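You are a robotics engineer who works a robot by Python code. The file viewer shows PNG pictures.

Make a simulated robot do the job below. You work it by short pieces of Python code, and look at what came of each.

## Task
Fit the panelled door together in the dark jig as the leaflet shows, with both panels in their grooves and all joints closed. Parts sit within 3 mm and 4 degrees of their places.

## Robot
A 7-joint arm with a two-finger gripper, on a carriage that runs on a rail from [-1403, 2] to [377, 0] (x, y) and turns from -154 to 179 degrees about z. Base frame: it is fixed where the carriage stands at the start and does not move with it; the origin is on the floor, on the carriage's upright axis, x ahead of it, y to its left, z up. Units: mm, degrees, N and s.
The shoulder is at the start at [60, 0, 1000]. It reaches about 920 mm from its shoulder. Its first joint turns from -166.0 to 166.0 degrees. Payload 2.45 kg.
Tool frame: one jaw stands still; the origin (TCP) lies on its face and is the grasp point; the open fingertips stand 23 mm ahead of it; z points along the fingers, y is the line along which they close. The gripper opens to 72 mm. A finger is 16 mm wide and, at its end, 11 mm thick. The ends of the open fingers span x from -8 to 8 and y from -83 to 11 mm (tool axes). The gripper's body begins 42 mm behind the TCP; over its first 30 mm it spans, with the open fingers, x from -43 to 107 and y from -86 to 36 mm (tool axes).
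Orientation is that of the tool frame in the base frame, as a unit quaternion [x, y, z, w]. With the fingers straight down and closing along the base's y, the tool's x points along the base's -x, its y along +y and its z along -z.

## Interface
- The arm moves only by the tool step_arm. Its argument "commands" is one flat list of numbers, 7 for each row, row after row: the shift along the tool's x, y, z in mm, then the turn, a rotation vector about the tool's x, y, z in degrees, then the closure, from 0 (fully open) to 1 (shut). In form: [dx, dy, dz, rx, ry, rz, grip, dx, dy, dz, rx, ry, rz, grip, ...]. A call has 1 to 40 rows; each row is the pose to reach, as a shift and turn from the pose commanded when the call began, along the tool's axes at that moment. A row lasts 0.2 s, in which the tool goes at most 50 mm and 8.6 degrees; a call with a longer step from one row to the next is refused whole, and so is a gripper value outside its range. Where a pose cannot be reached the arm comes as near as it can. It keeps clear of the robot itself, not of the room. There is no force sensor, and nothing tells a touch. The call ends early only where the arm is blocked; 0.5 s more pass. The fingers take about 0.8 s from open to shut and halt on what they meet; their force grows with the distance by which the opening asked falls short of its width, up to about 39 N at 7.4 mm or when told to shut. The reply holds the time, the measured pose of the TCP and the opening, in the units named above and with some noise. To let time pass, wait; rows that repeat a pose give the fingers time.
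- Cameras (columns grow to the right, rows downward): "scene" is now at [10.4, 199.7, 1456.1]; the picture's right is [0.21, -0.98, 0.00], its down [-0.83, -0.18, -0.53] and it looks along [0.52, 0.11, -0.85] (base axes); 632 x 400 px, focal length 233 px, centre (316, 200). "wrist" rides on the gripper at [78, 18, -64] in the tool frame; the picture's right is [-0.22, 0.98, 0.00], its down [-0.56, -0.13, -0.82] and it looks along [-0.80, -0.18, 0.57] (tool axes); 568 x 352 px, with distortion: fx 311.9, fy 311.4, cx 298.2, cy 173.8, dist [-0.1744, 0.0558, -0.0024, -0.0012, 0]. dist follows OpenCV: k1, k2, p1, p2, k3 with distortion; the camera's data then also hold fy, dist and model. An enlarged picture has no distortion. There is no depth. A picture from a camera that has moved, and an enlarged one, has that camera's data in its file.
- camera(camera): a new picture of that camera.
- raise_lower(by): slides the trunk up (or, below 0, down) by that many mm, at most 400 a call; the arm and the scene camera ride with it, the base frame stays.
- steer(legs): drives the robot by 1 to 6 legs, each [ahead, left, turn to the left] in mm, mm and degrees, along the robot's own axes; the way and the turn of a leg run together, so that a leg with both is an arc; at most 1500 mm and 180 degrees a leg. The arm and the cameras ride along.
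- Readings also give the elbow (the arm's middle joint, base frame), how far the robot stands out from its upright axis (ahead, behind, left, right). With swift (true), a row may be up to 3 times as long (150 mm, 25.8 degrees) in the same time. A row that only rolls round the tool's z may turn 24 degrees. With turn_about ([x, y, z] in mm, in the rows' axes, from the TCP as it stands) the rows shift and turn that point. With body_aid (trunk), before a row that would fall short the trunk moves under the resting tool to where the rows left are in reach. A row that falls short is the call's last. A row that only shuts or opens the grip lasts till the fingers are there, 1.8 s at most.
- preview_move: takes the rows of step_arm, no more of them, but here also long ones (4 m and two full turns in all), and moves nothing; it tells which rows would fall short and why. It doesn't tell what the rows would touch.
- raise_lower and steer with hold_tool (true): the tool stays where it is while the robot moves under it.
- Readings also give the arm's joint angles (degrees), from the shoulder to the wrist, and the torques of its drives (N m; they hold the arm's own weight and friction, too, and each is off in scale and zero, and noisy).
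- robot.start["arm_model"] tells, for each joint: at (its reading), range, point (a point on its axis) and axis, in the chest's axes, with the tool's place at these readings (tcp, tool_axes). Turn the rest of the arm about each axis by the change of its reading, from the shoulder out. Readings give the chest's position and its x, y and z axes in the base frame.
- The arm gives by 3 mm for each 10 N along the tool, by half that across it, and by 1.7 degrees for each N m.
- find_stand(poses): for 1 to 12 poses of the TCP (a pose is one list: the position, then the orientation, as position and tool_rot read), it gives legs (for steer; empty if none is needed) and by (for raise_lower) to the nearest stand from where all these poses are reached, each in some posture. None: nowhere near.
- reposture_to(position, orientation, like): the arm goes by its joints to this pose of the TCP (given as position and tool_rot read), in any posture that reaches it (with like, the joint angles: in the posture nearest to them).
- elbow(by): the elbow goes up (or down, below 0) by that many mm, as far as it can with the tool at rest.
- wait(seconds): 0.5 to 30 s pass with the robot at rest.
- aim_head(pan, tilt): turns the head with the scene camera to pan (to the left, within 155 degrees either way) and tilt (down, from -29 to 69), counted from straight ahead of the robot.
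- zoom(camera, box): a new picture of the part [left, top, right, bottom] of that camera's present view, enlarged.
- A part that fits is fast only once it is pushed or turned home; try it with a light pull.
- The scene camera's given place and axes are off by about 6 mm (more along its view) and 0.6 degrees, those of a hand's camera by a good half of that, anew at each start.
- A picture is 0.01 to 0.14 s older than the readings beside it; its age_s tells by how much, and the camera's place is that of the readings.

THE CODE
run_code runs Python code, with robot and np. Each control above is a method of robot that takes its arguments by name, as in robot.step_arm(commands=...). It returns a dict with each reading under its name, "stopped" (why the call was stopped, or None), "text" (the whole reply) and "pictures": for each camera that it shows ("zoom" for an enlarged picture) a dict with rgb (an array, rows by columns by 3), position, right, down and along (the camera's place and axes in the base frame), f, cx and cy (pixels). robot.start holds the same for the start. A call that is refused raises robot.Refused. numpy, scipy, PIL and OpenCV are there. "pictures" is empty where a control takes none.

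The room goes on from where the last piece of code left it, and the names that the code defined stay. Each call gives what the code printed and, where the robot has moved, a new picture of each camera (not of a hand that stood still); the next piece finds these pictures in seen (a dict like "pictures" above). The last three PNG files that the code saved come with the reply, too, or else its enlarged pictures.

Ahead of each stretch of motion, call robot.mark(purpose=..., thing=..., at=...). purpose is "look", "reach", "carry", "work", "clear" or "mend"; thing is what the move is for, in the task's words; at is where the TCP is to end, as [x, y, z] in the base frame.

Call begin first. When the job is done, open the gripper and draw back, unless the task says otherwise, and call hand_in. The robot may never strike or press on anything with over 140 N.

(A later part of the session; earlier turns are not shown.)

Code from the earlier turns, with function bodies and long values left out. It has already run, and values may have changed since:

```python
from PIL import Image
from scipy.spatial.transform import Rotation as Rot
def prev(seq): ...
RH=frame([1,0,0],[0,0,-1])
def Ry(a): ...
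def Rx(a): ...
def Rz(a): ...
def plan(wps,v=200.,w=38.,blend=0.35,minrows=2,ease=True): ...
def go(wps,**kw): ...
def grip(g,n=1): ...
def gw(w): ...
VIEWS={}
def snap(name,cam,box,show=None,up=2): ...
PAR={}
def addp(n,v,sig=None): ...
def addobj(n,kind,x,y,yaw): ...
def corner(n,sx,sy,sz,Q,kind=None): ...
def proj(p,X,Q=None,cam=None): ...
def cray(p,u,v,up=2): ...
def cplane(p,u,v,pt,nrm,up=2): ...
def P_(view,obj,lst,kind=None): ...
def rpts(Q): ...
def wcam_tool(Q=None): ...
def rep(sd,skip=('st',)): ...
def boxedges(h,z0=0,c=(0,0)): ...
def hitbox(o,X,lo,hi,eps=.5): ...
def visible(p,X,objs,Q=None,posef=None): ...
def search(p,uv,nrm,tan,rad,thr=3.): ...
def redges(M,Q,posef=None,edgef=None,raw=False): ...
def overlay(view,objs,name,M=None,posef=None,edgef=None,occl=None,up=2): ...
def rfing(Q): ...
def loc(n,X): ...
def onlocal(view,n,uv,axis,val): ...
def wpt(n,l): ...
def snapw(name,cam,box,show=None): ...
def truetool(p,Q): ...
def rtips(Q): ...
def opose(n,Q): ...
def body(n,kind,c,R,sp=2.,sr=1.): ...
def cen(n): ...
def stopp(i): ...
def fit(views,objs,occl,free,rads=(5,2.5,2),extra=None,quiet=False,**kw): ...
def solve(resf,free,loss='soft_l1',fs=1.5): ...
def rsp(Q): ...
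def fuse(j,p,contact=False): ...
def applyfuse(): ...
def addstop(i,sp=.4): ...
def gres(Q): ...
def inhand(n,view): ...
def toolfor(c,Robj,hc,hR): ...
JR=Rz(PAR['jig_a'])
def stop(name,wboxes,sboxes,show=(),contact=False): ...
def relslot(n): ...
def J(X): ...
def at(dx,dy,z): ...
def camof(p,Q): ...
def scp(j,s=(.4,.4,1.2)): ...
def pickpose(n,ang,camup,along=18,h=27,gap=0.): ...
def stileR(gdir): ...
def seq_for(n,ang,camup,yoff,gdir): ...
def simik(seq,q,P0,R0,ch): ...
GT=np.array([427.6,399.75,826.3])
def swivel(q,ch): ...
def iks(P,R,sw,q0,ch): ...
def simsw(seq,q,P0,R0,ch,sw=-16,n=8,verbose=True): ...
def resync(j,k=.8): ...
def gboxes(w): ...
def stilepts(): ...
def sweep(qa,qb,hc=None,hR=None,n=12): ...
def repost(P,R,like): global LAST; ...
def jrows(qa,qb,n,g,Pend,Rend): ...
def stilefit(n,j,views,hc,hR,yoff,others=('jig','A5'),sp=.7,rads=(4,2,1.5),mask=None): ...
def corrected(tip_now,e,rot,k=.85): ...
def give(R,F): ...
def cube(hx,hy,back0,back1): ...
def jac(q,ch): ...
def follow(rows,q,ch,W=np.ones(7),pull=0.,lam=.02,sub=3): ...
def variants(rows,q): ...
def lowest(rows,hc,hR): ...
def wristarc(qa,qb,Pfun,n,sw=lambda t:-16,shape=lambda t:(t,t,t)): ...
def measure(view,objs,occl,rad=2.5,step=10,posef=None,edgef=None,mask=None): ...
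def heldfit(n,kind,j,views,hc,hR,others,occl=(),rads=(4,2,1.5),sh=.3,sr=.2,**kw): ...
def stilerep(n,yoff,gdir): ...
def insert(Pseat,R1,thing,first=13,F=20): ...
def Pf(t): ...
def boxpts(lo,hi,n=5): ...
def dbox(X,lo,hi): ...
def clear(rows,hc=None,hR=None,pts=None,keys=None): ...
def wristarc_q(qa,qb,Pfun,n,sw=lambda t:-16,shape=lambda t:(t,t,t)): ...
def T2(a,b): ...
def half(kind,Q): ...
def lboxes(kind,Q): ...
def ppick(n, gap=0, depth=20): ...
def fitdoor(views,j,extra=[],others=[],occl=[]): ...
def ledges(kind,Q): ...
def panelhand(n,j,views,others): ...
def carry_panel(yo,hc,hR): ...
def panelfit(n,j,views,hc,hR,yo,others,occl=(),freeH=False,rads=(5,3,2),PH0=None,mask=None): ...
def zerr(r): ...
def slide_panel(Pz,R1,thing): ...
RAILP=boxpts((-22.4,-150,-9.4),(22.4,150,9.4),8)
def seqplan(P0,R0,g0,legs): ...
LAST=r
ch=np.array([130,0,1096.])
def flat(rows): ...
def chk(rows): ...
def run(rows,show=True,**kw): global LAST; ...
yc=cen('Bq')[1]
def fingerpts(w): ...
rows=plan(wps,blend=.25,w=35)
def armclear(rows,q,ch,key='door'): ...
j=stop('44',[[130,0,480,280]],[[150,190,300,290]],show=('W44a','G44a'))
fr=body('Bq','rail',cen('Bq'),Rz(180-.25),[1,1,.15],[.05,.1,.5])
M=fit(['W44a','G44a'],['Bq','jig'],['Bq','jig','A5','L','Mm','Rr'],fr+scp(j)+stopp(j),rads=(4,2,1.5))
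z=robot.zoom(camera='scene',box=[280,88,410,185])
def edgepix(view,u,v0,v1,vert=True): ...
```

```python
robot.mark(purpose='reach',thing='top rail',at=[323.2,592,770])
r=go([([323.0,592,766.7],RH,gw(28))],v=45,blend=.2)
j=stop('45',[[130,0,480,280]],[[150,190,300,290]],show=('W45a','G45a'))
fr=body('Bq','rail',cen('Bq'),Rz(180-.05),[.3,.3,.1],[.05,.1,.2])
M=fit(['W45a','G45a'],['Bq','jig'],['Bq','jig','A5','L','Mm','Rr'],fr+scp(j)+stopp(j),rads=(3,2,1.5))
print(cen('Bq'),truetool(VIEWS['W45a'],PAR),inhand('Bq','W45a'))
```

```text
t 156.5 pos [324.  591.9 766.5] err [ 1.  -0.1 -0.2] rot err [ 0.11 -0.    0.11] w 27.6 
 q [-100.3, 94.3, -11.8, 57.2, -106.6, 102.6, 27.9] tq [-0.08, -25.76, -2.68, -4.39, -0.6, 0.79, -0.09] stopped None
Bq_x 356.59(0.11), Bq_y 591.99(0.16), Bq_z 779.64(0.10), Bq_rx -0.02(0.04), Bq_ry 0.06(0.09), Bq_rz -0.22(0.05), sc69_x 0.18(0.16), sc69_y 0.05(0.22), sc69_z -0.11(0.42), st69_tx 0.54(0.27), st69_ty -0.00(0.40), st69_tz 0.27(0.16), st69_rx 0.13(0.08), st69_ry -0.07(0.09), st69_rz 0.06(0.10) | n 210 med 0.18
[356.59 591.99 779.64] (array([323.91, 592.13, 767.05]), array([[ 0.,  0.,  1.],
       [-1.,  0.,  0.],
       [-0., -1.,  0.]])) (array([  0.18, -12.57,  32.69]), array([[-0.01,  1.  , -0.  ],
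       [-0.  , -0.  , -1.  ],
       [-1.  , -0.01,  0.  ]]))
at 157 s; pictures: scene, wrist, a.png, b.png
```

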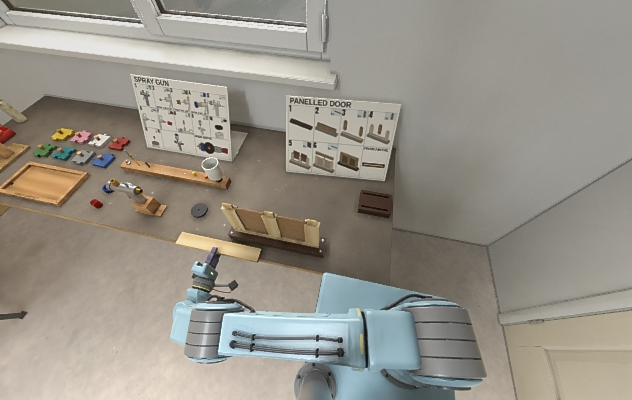

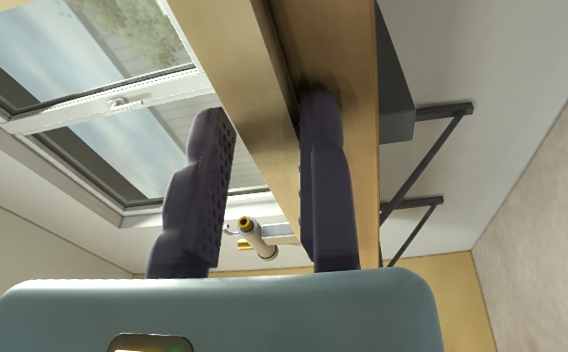

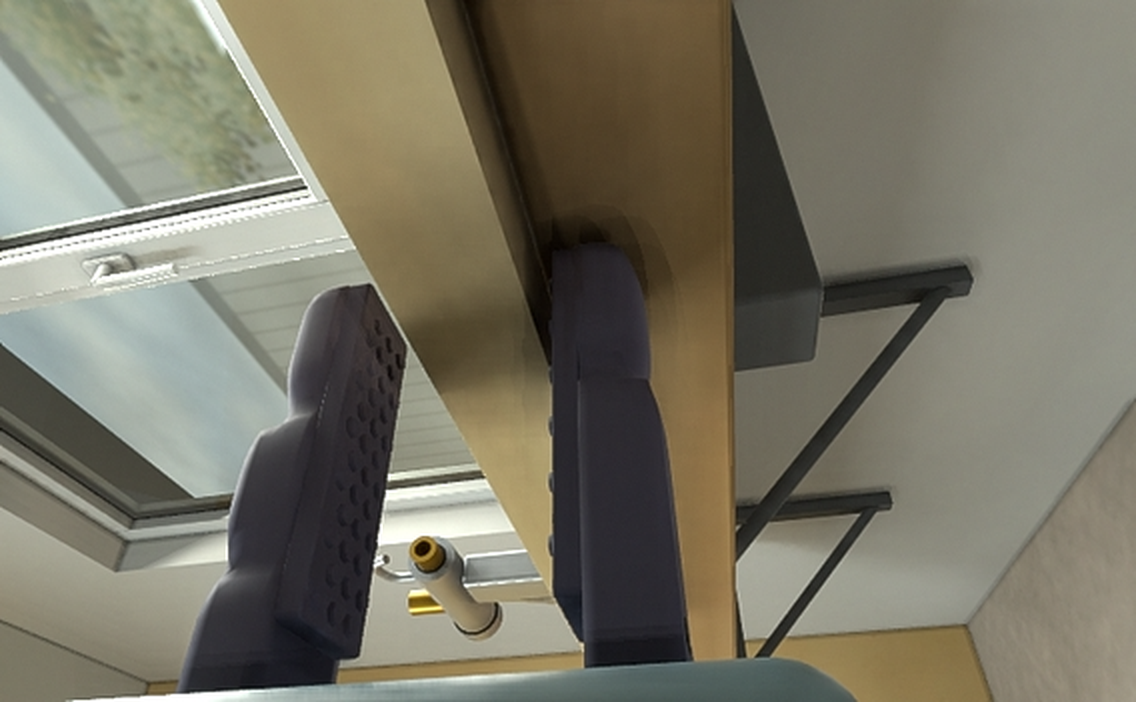

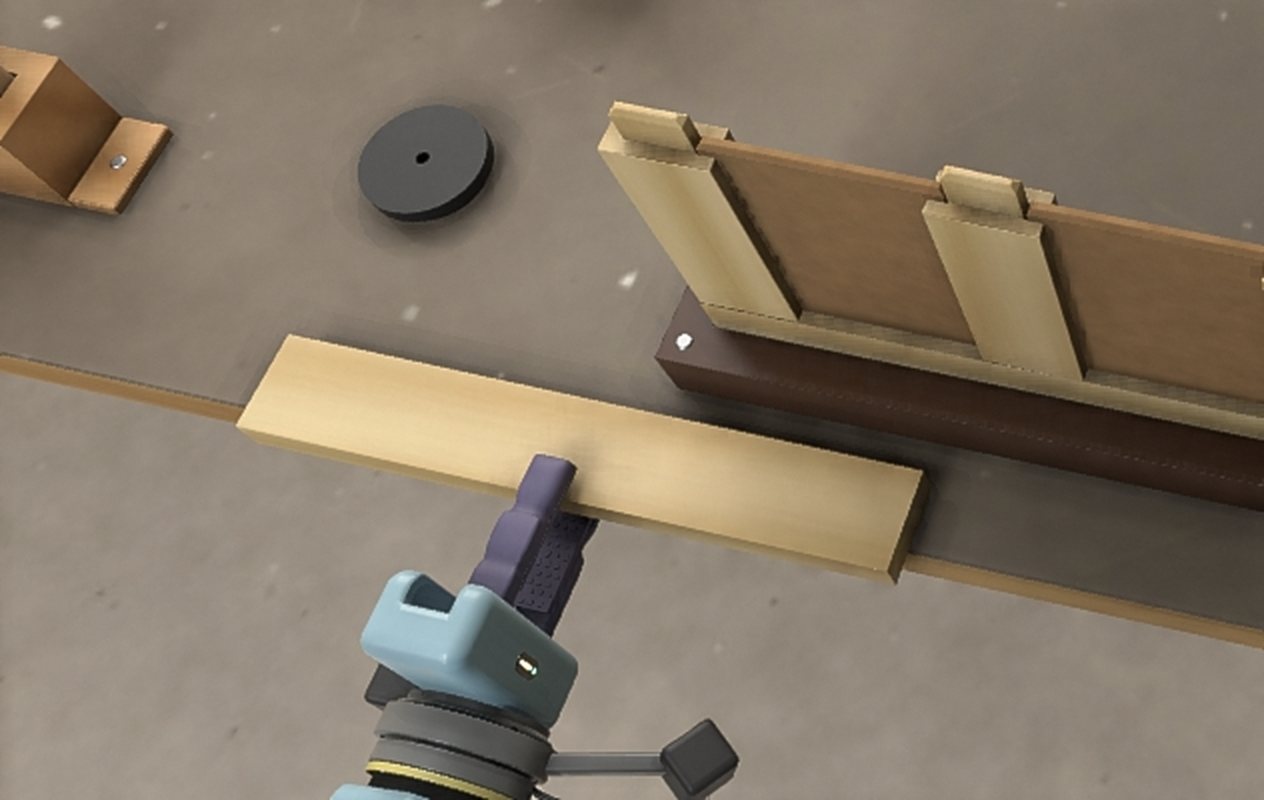

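```python
robot.mark(purpose='reach',thing='top rail',at=[323,592,770])
P1=np.array([323.0,592,770.0])
r=run([(P1+[0,0,-1],RH,gw(28)),(P1,RH,gw(28)),(P1,RH,1)])
j=stop('46',[[130,0,480,280]],[[150,190,300,290]],show=('W46a','G46a'))
fr=body('Bq','rail',cen('Bq'),Rz(180-.1),[.4,.3,.3],[.1,.6,.2])
M=fit(['W46a','G46a'],['Bq','jig'],['Bq','jig','A5','L','Mm','Rr'],fr+scp(j)+stopp(j),rads=(3,2,1.5))
print(cen('Bq'),truetool(VIEWS['W46a'],PAR),inhand('Bq','W46a'))
```

```text
t 157.8 pos [323.3 593.6 771.6] err [0.3 1.6 1.6] rot err [0.06 0.29 0.06] w 18.0 
 q [-100.3, 93.7, -11.7, 57.9, -106.6, 102.5, 28.0] tq [-0.35, -26.24, -2.73, -4.33, -0.67, 0.85, -0.08] stopped None
Bq_x 356.96(0.13), Bq_y 592.09(0.17), Bq_z 779.70(0.22), Bq_rx 0.00(0.07), Bq_ry 0.22(0.15), Bq_rz -0.13(0.05), sc70_x 0.12(0.17), sc70_y 0.04(0.24), sc70_z -0.07(0.46), st70_tx 0.24(0.22), st70_ty -0.00(0.40), st70_tz 0.31(0.23), st70_rx 0.04(0.08), st70_ry 0.01(0.10), st70_rz 0.00(0.10) | n 222 med 0.12
[356.96 592.09 779.7 ] (array([323.58, 592.59, 770.93]), array([[ 0., -0.,  1.],
       [-1.,  0.,  0.],
       [-0., -1., -0.]])) (array([ 0.53, -8.9 , 33.34]), array([[-0.,  1., -0.],
       [ 0., -0., -1.],
       [-1., -0., -0.]]))
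at 158 s; pictures: scene, wrist, a.png, b.png
```

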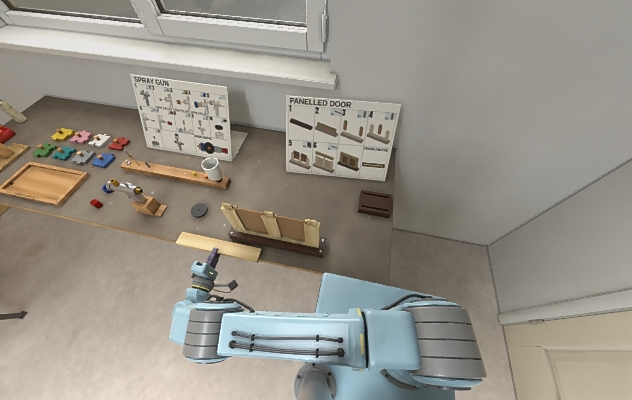

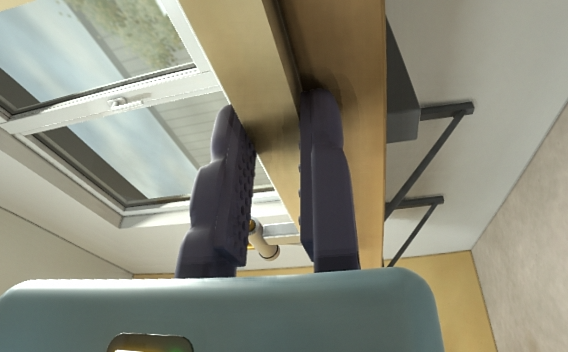

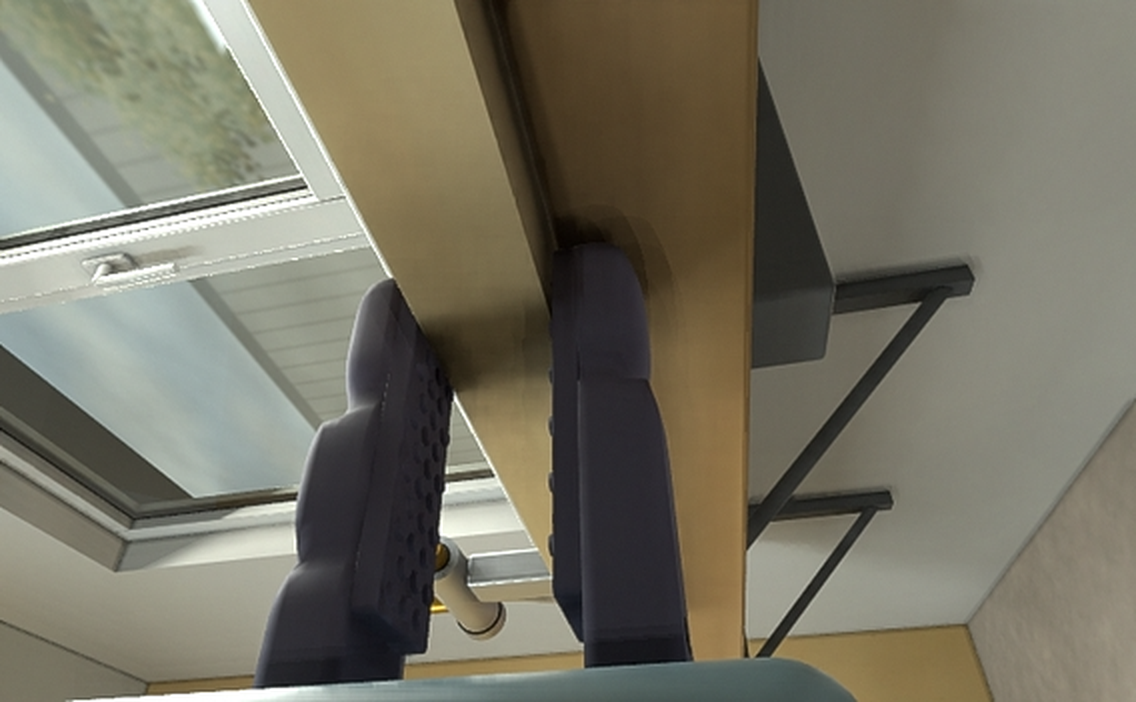

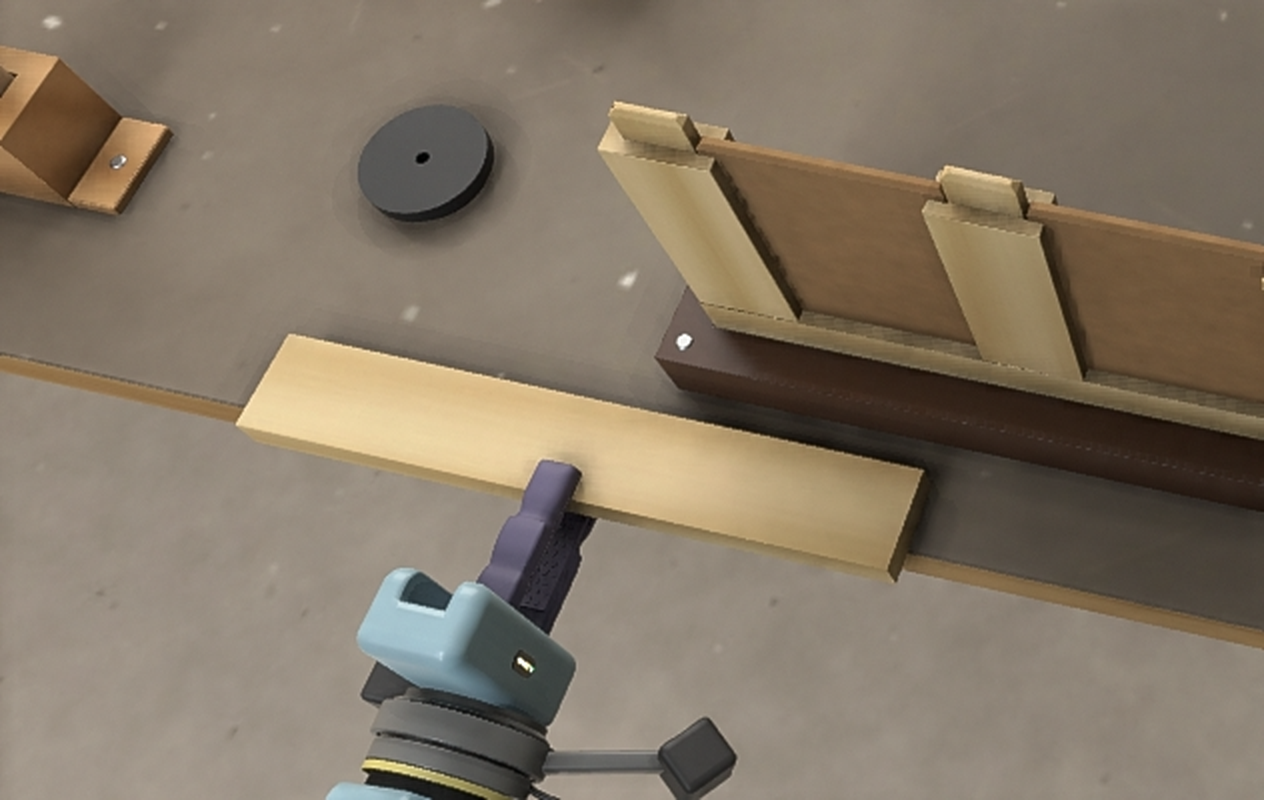

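```python
hc,hR=inhand('Bq','W46a')
snapw('G46d','scene',[215,190,335,265],'a.png');VIEWS['G46d']['stop']=VIEWS['G46a']['stop']
M=fitdoor(['G46d'],j)
Rtop=JR@Ry(90)@Rz(180)
DC=GT+JR@[0.1,-0.1,0]
ctop=np.array([DC[0],DC[1],956.3+22.3])
Ph,Rh=toolfor(ctop+[0,0,19+8],Rtop,hc,hR);print(Ph,Rh.round(3))
wps=[([321,592,800],RH,1,110),([320,560,930],Ry(40)@RH),([350,470,1040],Ry(80)@RH),(Ph+[0,0,12],Rh),(Ph,Rh,1,40)]
rows=plan(wps,v=170,w=33,blend=.35)
print(len(rows),chk(rows));print(follow(rows,np.array(LAST['joint angles']),ch))
clear(rows,hc,hR,RAILP,keys=['door','table','cup','leaf'])
o,Qs=armclear(rows,LAST['joint angles'],ch);print([x[2:] for x in o])
```

```text
L foot [  0.53 127.82   0.06] top [  0.25 127.38 130.05] yaw 0.53
Mm foot [-0.15 -0.25  0.  ] top [ -0.19   0.11 130.  ] yaw -0.11
Rr foot [   0.05 -127.78    0.05] top [  -0.   -127.58  130.05] yaw -0.01
[ 418.8   400.04 1038.95] [[-0.   -1.   -0.  ]
 [-1.    0.    0.01]
 [-0.01  0.   -1.  ]]
22 every row is in reach
end [-27.  35.  46. 112. -48.  55. -13.] sw -25 err 0.0 margin 25(j2) maxstep 7
   table [2, 4, 12, 30, 49, 68, 85, 100, 115, 129, 143, 157, 172, 187, 200, 210, 217, 220, 219, 216, 214, 212]
   door [39, 40, 40, 39, 39, 38, 39, 40, 41, 41, 40, 38, 36, 38, 35, 28, 19, 15, 14, 11, 9, 7]
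   cup [190, 191, 191, 190, 190, 190, 190, 191, 192, 192, 193, 194, 196, 200, 202, 202, 198, 194, 192, 191, 189, 189]
   leaf [355, 356, 356, 355, 355, 355, 355, 356, 357, 357, 357, 356, 355, 355, 351, 344, 333, 322, 315, 311, 311, 311]
[(280, 279, 208), (282, 279, 209), (286, 280, 212), (290, 279, 219), (295, 275, 231), (299, 267, 248), (302, 260, 267), (306, 253, 289), (310, 247, 311), (314, 242, 333), (318, 240, 354), (322, 239, 375), (327, 242, 395), (331, 248, 416), (334, 252, 433), (337, 255, 445), (340, 255, 454), (342, 253, 457), (342, 251, 456), (342, 249, 454), (342, 246, 451), (342, 245, 450)]
at 158 s; pictures: scene, wrist, a.png
```

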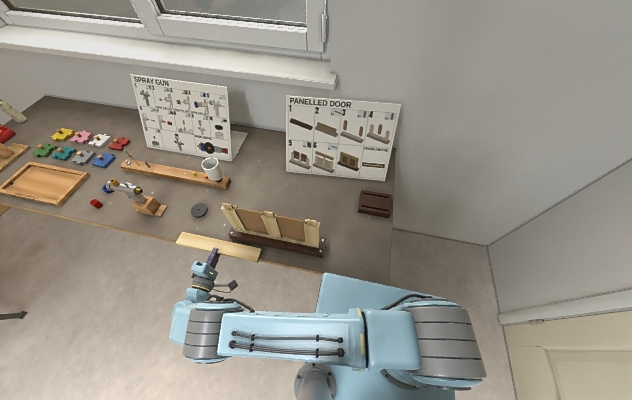

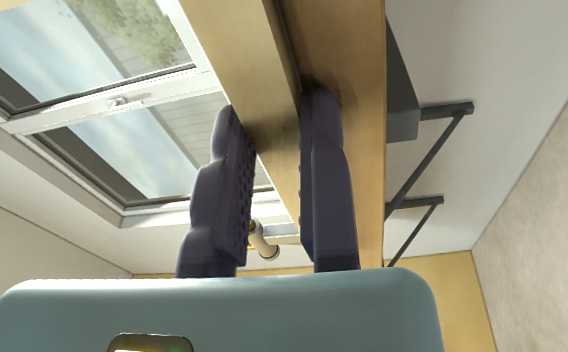

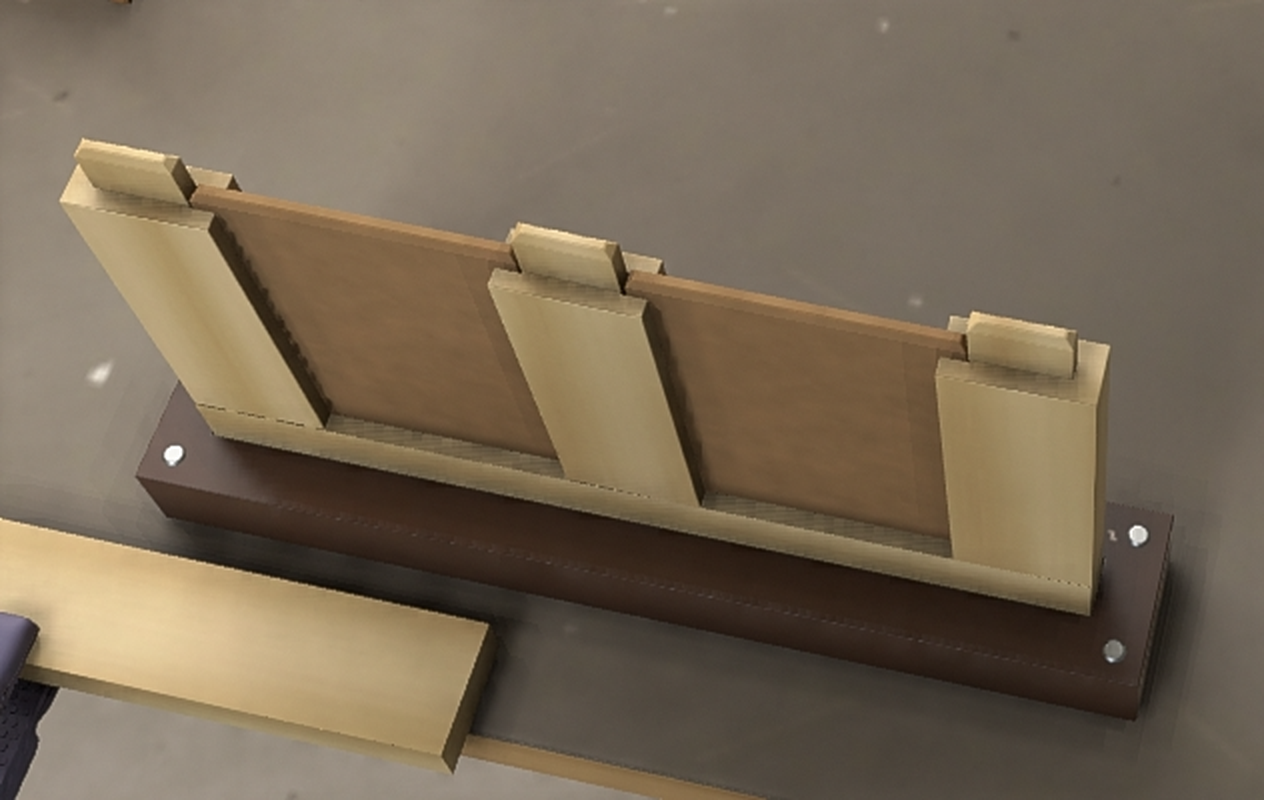

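```python
wps=[([321,592,802],RH,1,90),([320,560,930],Ry(40)@RH),([352,465,1050],Ry(80)@RH),(Ph+[0,0,18],Rh),(Ph,Rh,1,45)]
rows=plan(wps,v=170,w=33,blend=.35)
print(len(rows),chk(rows));print(follow(rows,np.array(LAST['joint angles']),ch))
clear(rows,hc,hR,RAILP,keys=['door','table'])
print([round((P+(hc+RAILP@hR.T)@R.T)[:,2].min()-770.3,1) for P,R,g in rows[:5]])
assert 'every row' in chk(rows)
robot.mark(purpose='carry',thing='top rail',at=Ph.tolist())
r=run(rows)
j=stop('47',[[130,0,480,280],[0,0,568,352]],[[215,165,345,265]],show=('W47a','G47a','W47b'))
```

```text
23 every row is in reach
end [-27.  34.  45. 112. -48.  55. -14.] sw -25 err 0.0 margin 25(j2) maxstep 7
   table [1, 4, 9, 24, 42, 60, 78, 93, 108, 122, 137, 153, 168, 185, 201, 213, 222, 227, 225, 222, 217, 214, 212]
   door [39, 40, 40, 40, 39, 38, 39, 39, 40, 41, 40, 39, 37, 37, 36, 33, 28, 23, 21, 17, 12, 9, 7]
[np.float64(1.9), np.float64(9.0), np.float64(20.2), np.float64(34.8), np.float64(49.8)]
t 163.0 pos [ 419.9  399.4 1039. ] err [ 1.1  -0.64  0.05] rot err [0.12 0.4  0.13] w 18.0 
 q [-26.1, 34.9, 46.4, 112.0, -48.4, 55.3, -13.6] tq [-0.66, -16.97, 4.07, -5.82, -0.16, 0.28, -0.12] stopped None
at 163 s; pictures: scene, wrist, a.png, c.png, b.png
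```

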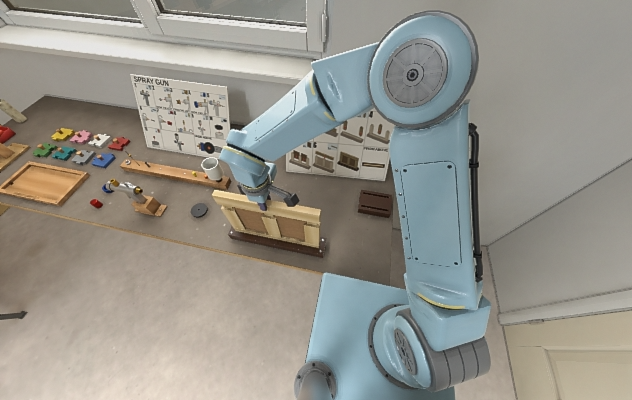

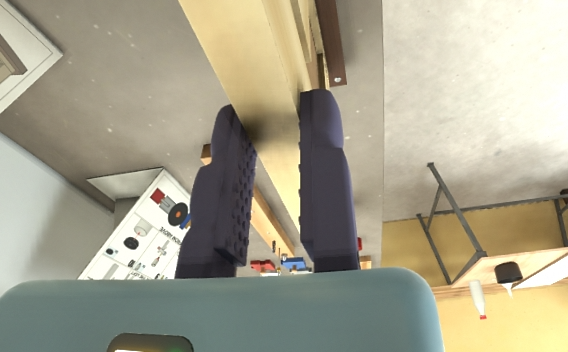

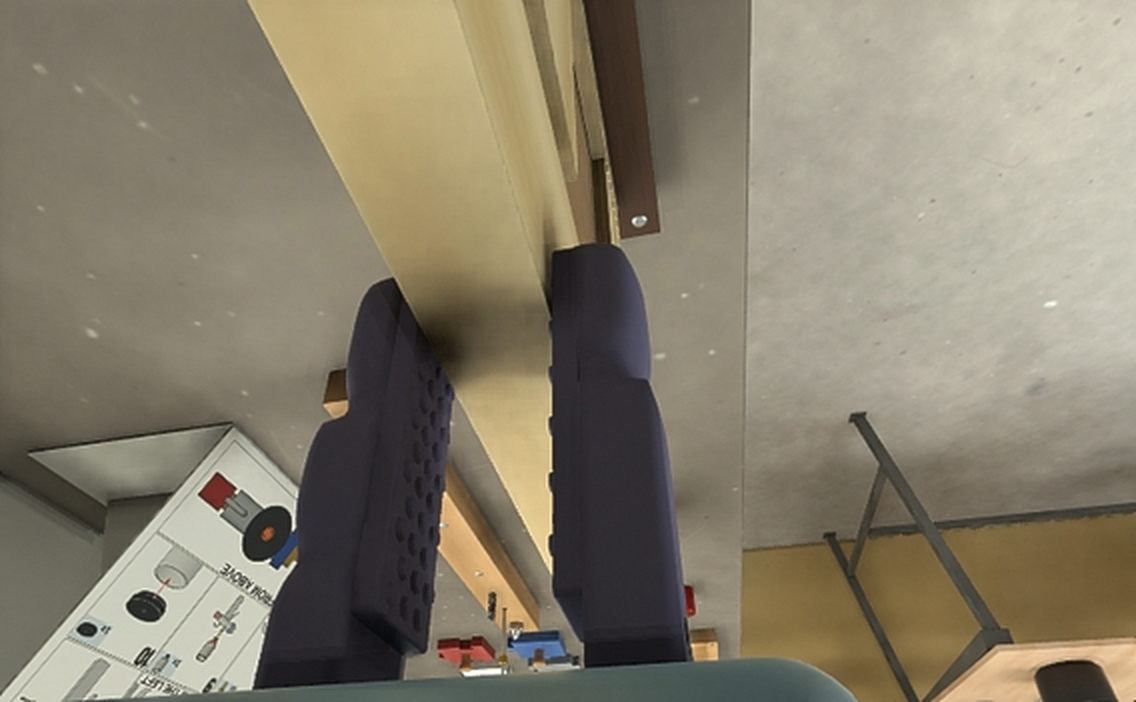

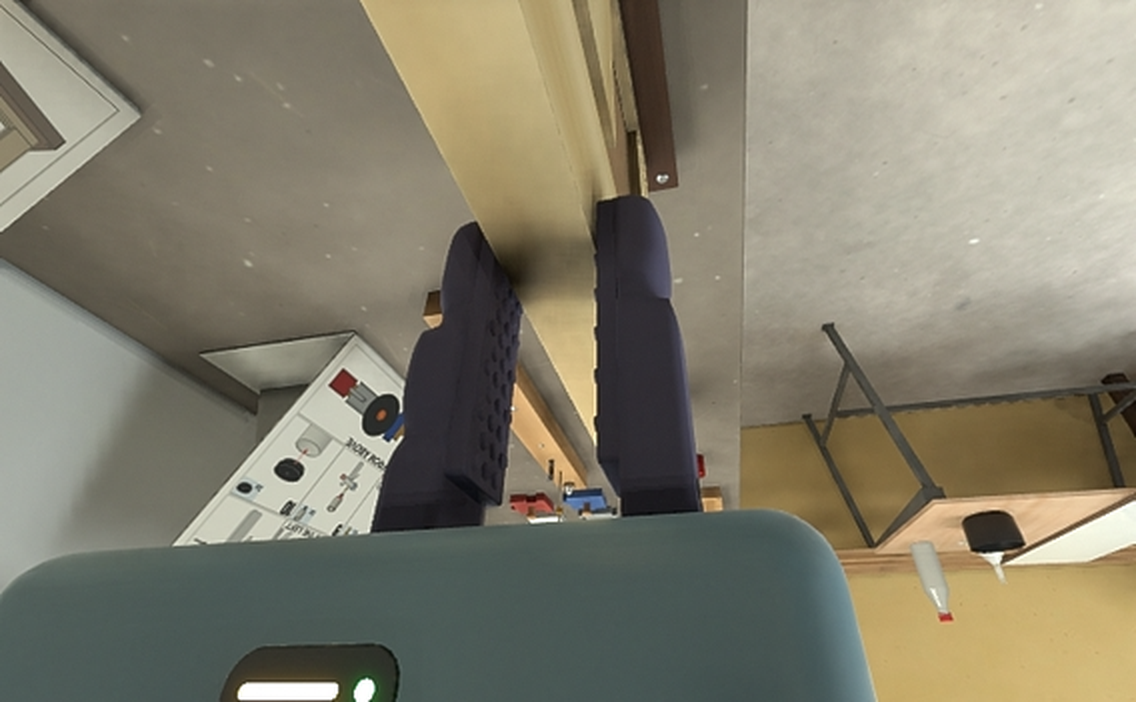

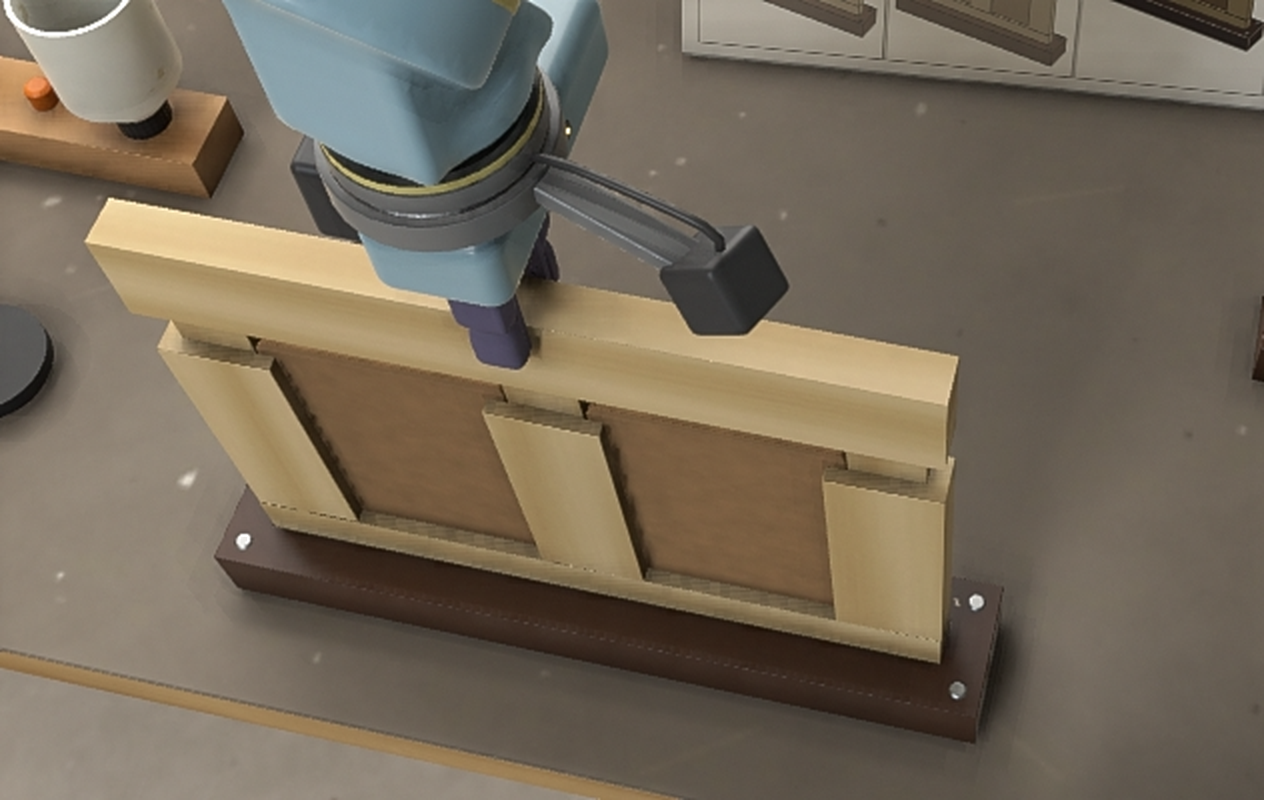

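```python
snapw('W47c','wrist',[260,0,360,110],'c.png');VIEWS['W47c']['stop']=VIEWS['W47a']['stop']
DOOR=['jig','A5','L','Mm','Rr']
def railerr(n):
    c=cen(n);Rr_=opose(n,PAR)[1]
    lo=c+Rr_@[-22.3,0,0]
    e=JR.T@(lo-np.array([DC[0],DC[1],956.3]));rot=np.degrees(Rot.from_matrix(Rr_@Rtop.T).as_rotvec())
    print(n,'underside centre err',e,'rot',rot,'ends',JR.T@(lo+Rr_@[0,-127.3,0]-[DC[0],DC[1],956.3]),JR.T@(lo+Rr_@[0,127.3,0]-[DC[0],DC[1],956.3]))
    return lo,e,rot
M=heldfit('T1','rail',j,['W47a','G47a'],hc,hR,DOOR,sh=.4,sr=.4)
lo,e,rot=railerr('T1');print(inhand('T1','W47a'))
overlay('G47a',['T1']+DOOR,'b.png',M);overlay('W47c',['T1']+DOOR,'a.png',M)
```

```text
T1_x 427.84(0.10), T1_y 399.94(0.09), T1_z 1004.63(0.24), T1_rx -0.01(0.10), T1_ry 0.63(0.09), T1_rz -0.02(0.05), sc71_x 0.19(0.09), sc71_y 0.01(0.06), sc71_z 0.05(0.21), st71_tx 0.32(0.11), st71_ty 0.12(0.29), st71_tz -0.75(0.23), st71_rx -0.02(0.09), st71_ry 0.00(0.05), st71_rz -0.06(0.06) | n 455 med 0.20
T1 underside centre err [-0.19  0.31 26.04] rot [0.06 0.85 0.09] ends [ -0.39 127.61  26.16] [   0.02 -126.99   25.91]
(array([ 0.08, -8.65, 33.35]), array([[-0.  ,  1.  , -0.  ],
       [-0.01, -0.  , -1.  ],
       [-1.  , -0.  ,  0.01]]))
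at 163 s; pictures: c.png, b.png, a.png
```

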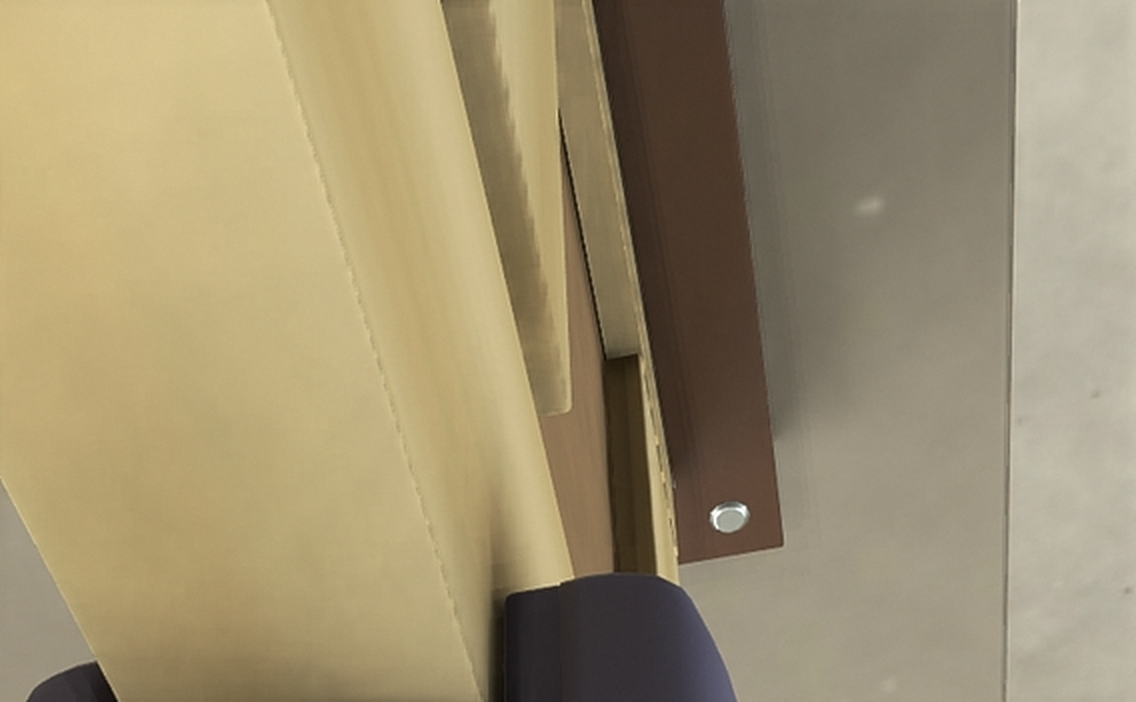

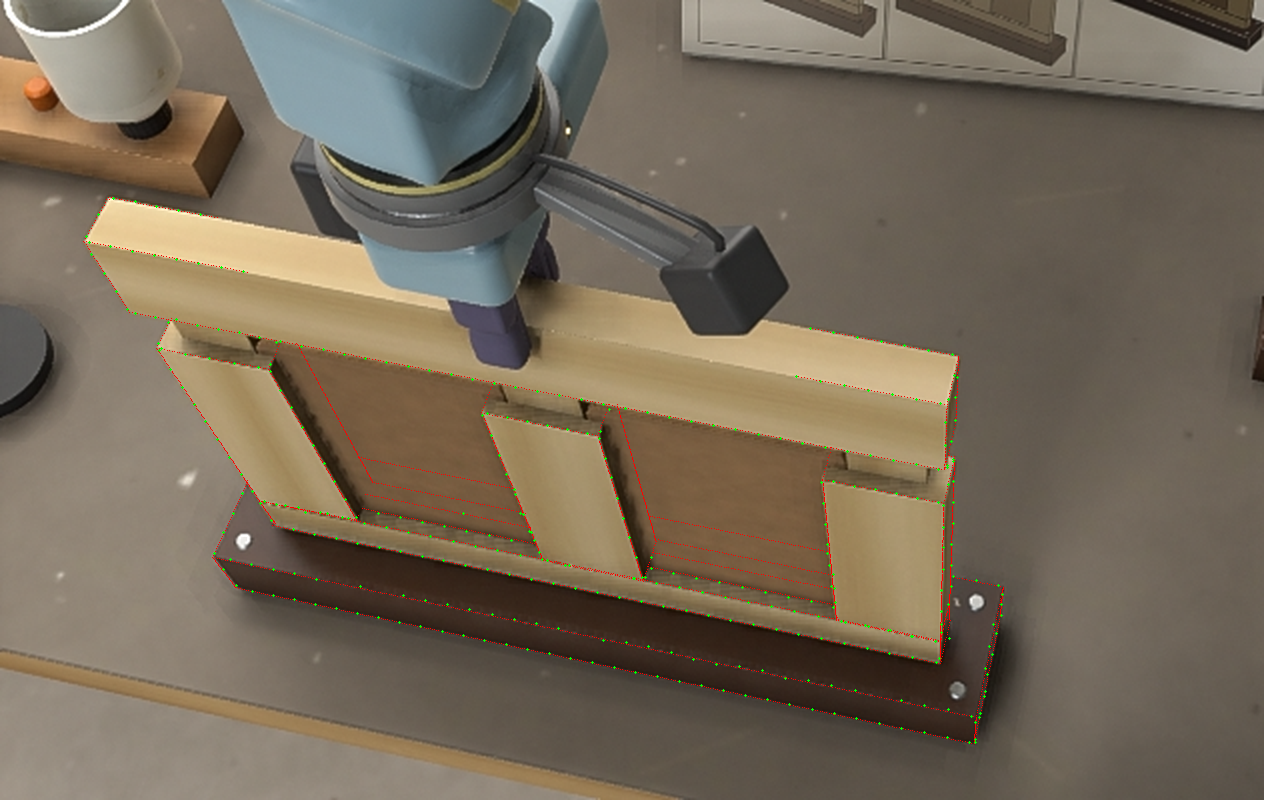

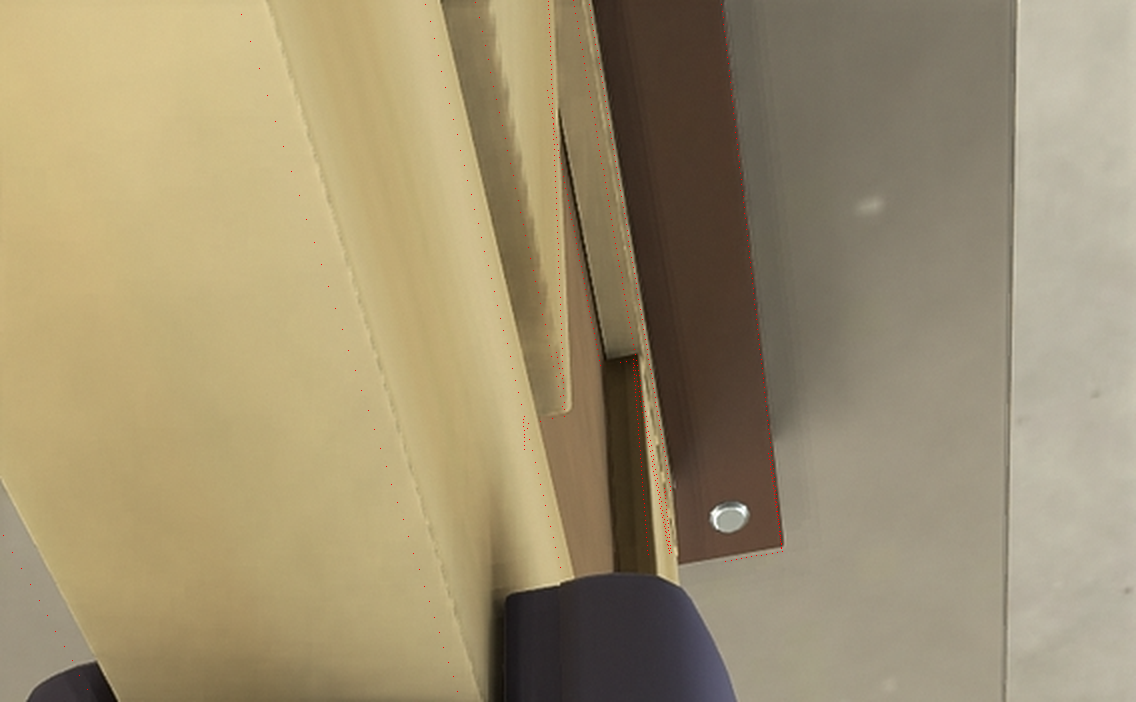

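```python
applyfuse()
M=heldfit('T1','rail',j,['W47a','W47c','G47a'],hc,hR,DOOR,sh=.4,sr=.5,rads=(4,3,2))
lo,e,rot=railerr('T1');print(inhand('T1','W47a'))
overlay('W47a',['T1']+DOOR,'b.png',M);overlay('W47c',['T1']+DOOR,'a.png',M)
```

```text
T1_x 427.75(0.05), T1_y 399.91(0.09), T1_z 1004.94(0.19), T1_rx -0.13(0.09), T1_ry 0.56(0.04), T1_rz -0.10(0.04), sc71_x 0.24(0.09), sc71_y 0.02(0.06), sc71_z -0.02(0.21), st71_tx 0.27(0.06), st71_ty 0.07(0.25), st71_tz -0.56(0.19), st71_rx -0.04(0.04), st71_ry 0.01(0.03), st71_rz -0.14(0.03) | n 640 med 0.28
T1 underside centre err [-0.25  0.24 26.34] rot [-0.06  0.78  0.01] ends [ -0.28 127.54  26.19] [  -0.23 -127.06   26.49]
(array([ 0.03, -8.61, 33.24]), array([[-0.01,  1.  , -0.  ],
       [-0.01, -0.  , -1.  ],
       [-1.  , -0.01,  0.01]]))
at 163 s; pictures: b.png, a.png
```

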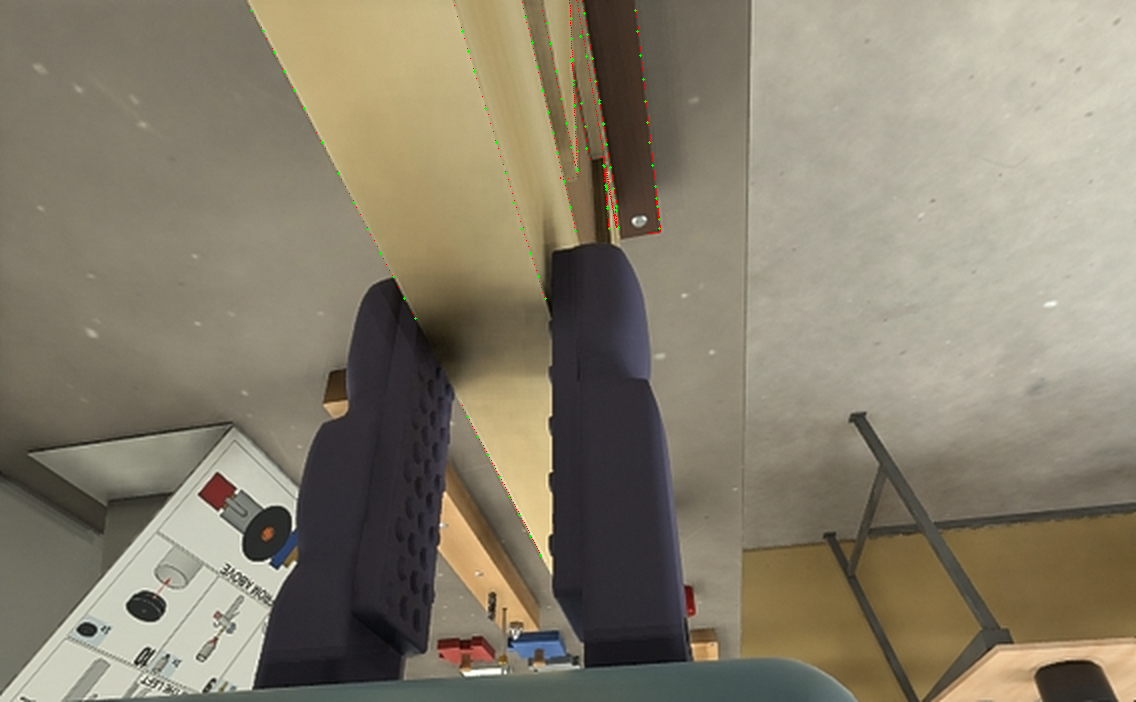

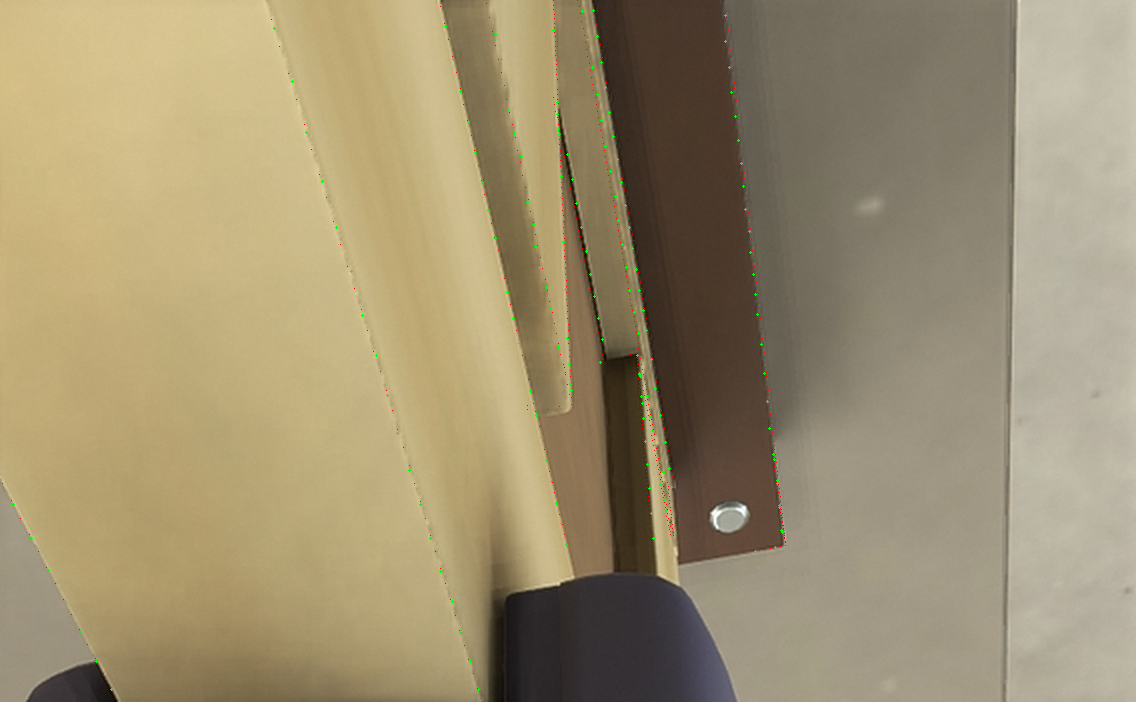

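```python
hc,hR=inhand('T1','W47a')
Pn,Rn=corrected(lo,[-.15,.15],np.array([0,.3,0]),k=1)
Pn=Pn+[0,0,-13.3]
robot.mark(purpose='carry',thing='top rail',at=(Pn+[0,0,-13]).tolist())
r=go([(Pn,Rn,1)],v=16,blend=.2)
j=stop('48',[[130,0,480,280],[260,0,360,110]],[[215,165,345,265]],show=('W48b','G48a'))
M=heldfit('T2','rail',j,['W48a','W48b','G48a'],hc,hR,DOOR,sh=.3,sr=.4,rads=(4,3,2))
lo,e,rot=railerr('T2');print(inhand('T2','W48a'))
```

```text
t 164.7 pos [ 418.5  399.  1025.6] err [-0.16 -0.89 -0.  ] rot err [ 0.2   0.13 -0.03] w 18.0 
 q [-26.5, 36.0, 46.0, 112.8, -50.2, 53.6, -11.0] tq [-0.1, -16.7, 4.3, -5.87, -0.13, 0.24, -0.07] stopped None
T2_x 427.33(0.05), T2_y 399.50(0.09), T2_z 992.67(0.20), T2_rx -0.25(0.09), T2_ry -0.19(0.04), T2_rz -0.23(0.04), sc72_x 0.19(0.10), sc72_y 0.06(0.06), sc72_z -0.16(0.23), st72_tx -0.15(0.06), st72_ty -0.05(0.21), st72_tz 0.29(0.19), st72_rx -0.11(0.04), st72_ry -0.23(0.03), st72_rz -0.10(0.03) | n 672 med 0.25
T2 underside centre err [-0.44 -0.24 14.07] rot [-0.22  0.17 -0.15] ends [ -0.1  127.06  13.58] [  -0.78 -127.54   14.55]
(array([ 0.17, -8.65, 33.26]), array([[-0.01,  1.  ,  0.  ],
       [-0.01,  0.  , -1.  ],
       [-1.  , -0.01,  0.01]]))
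at 165 s; pictures: scene, wrist, a.png, b.png
```

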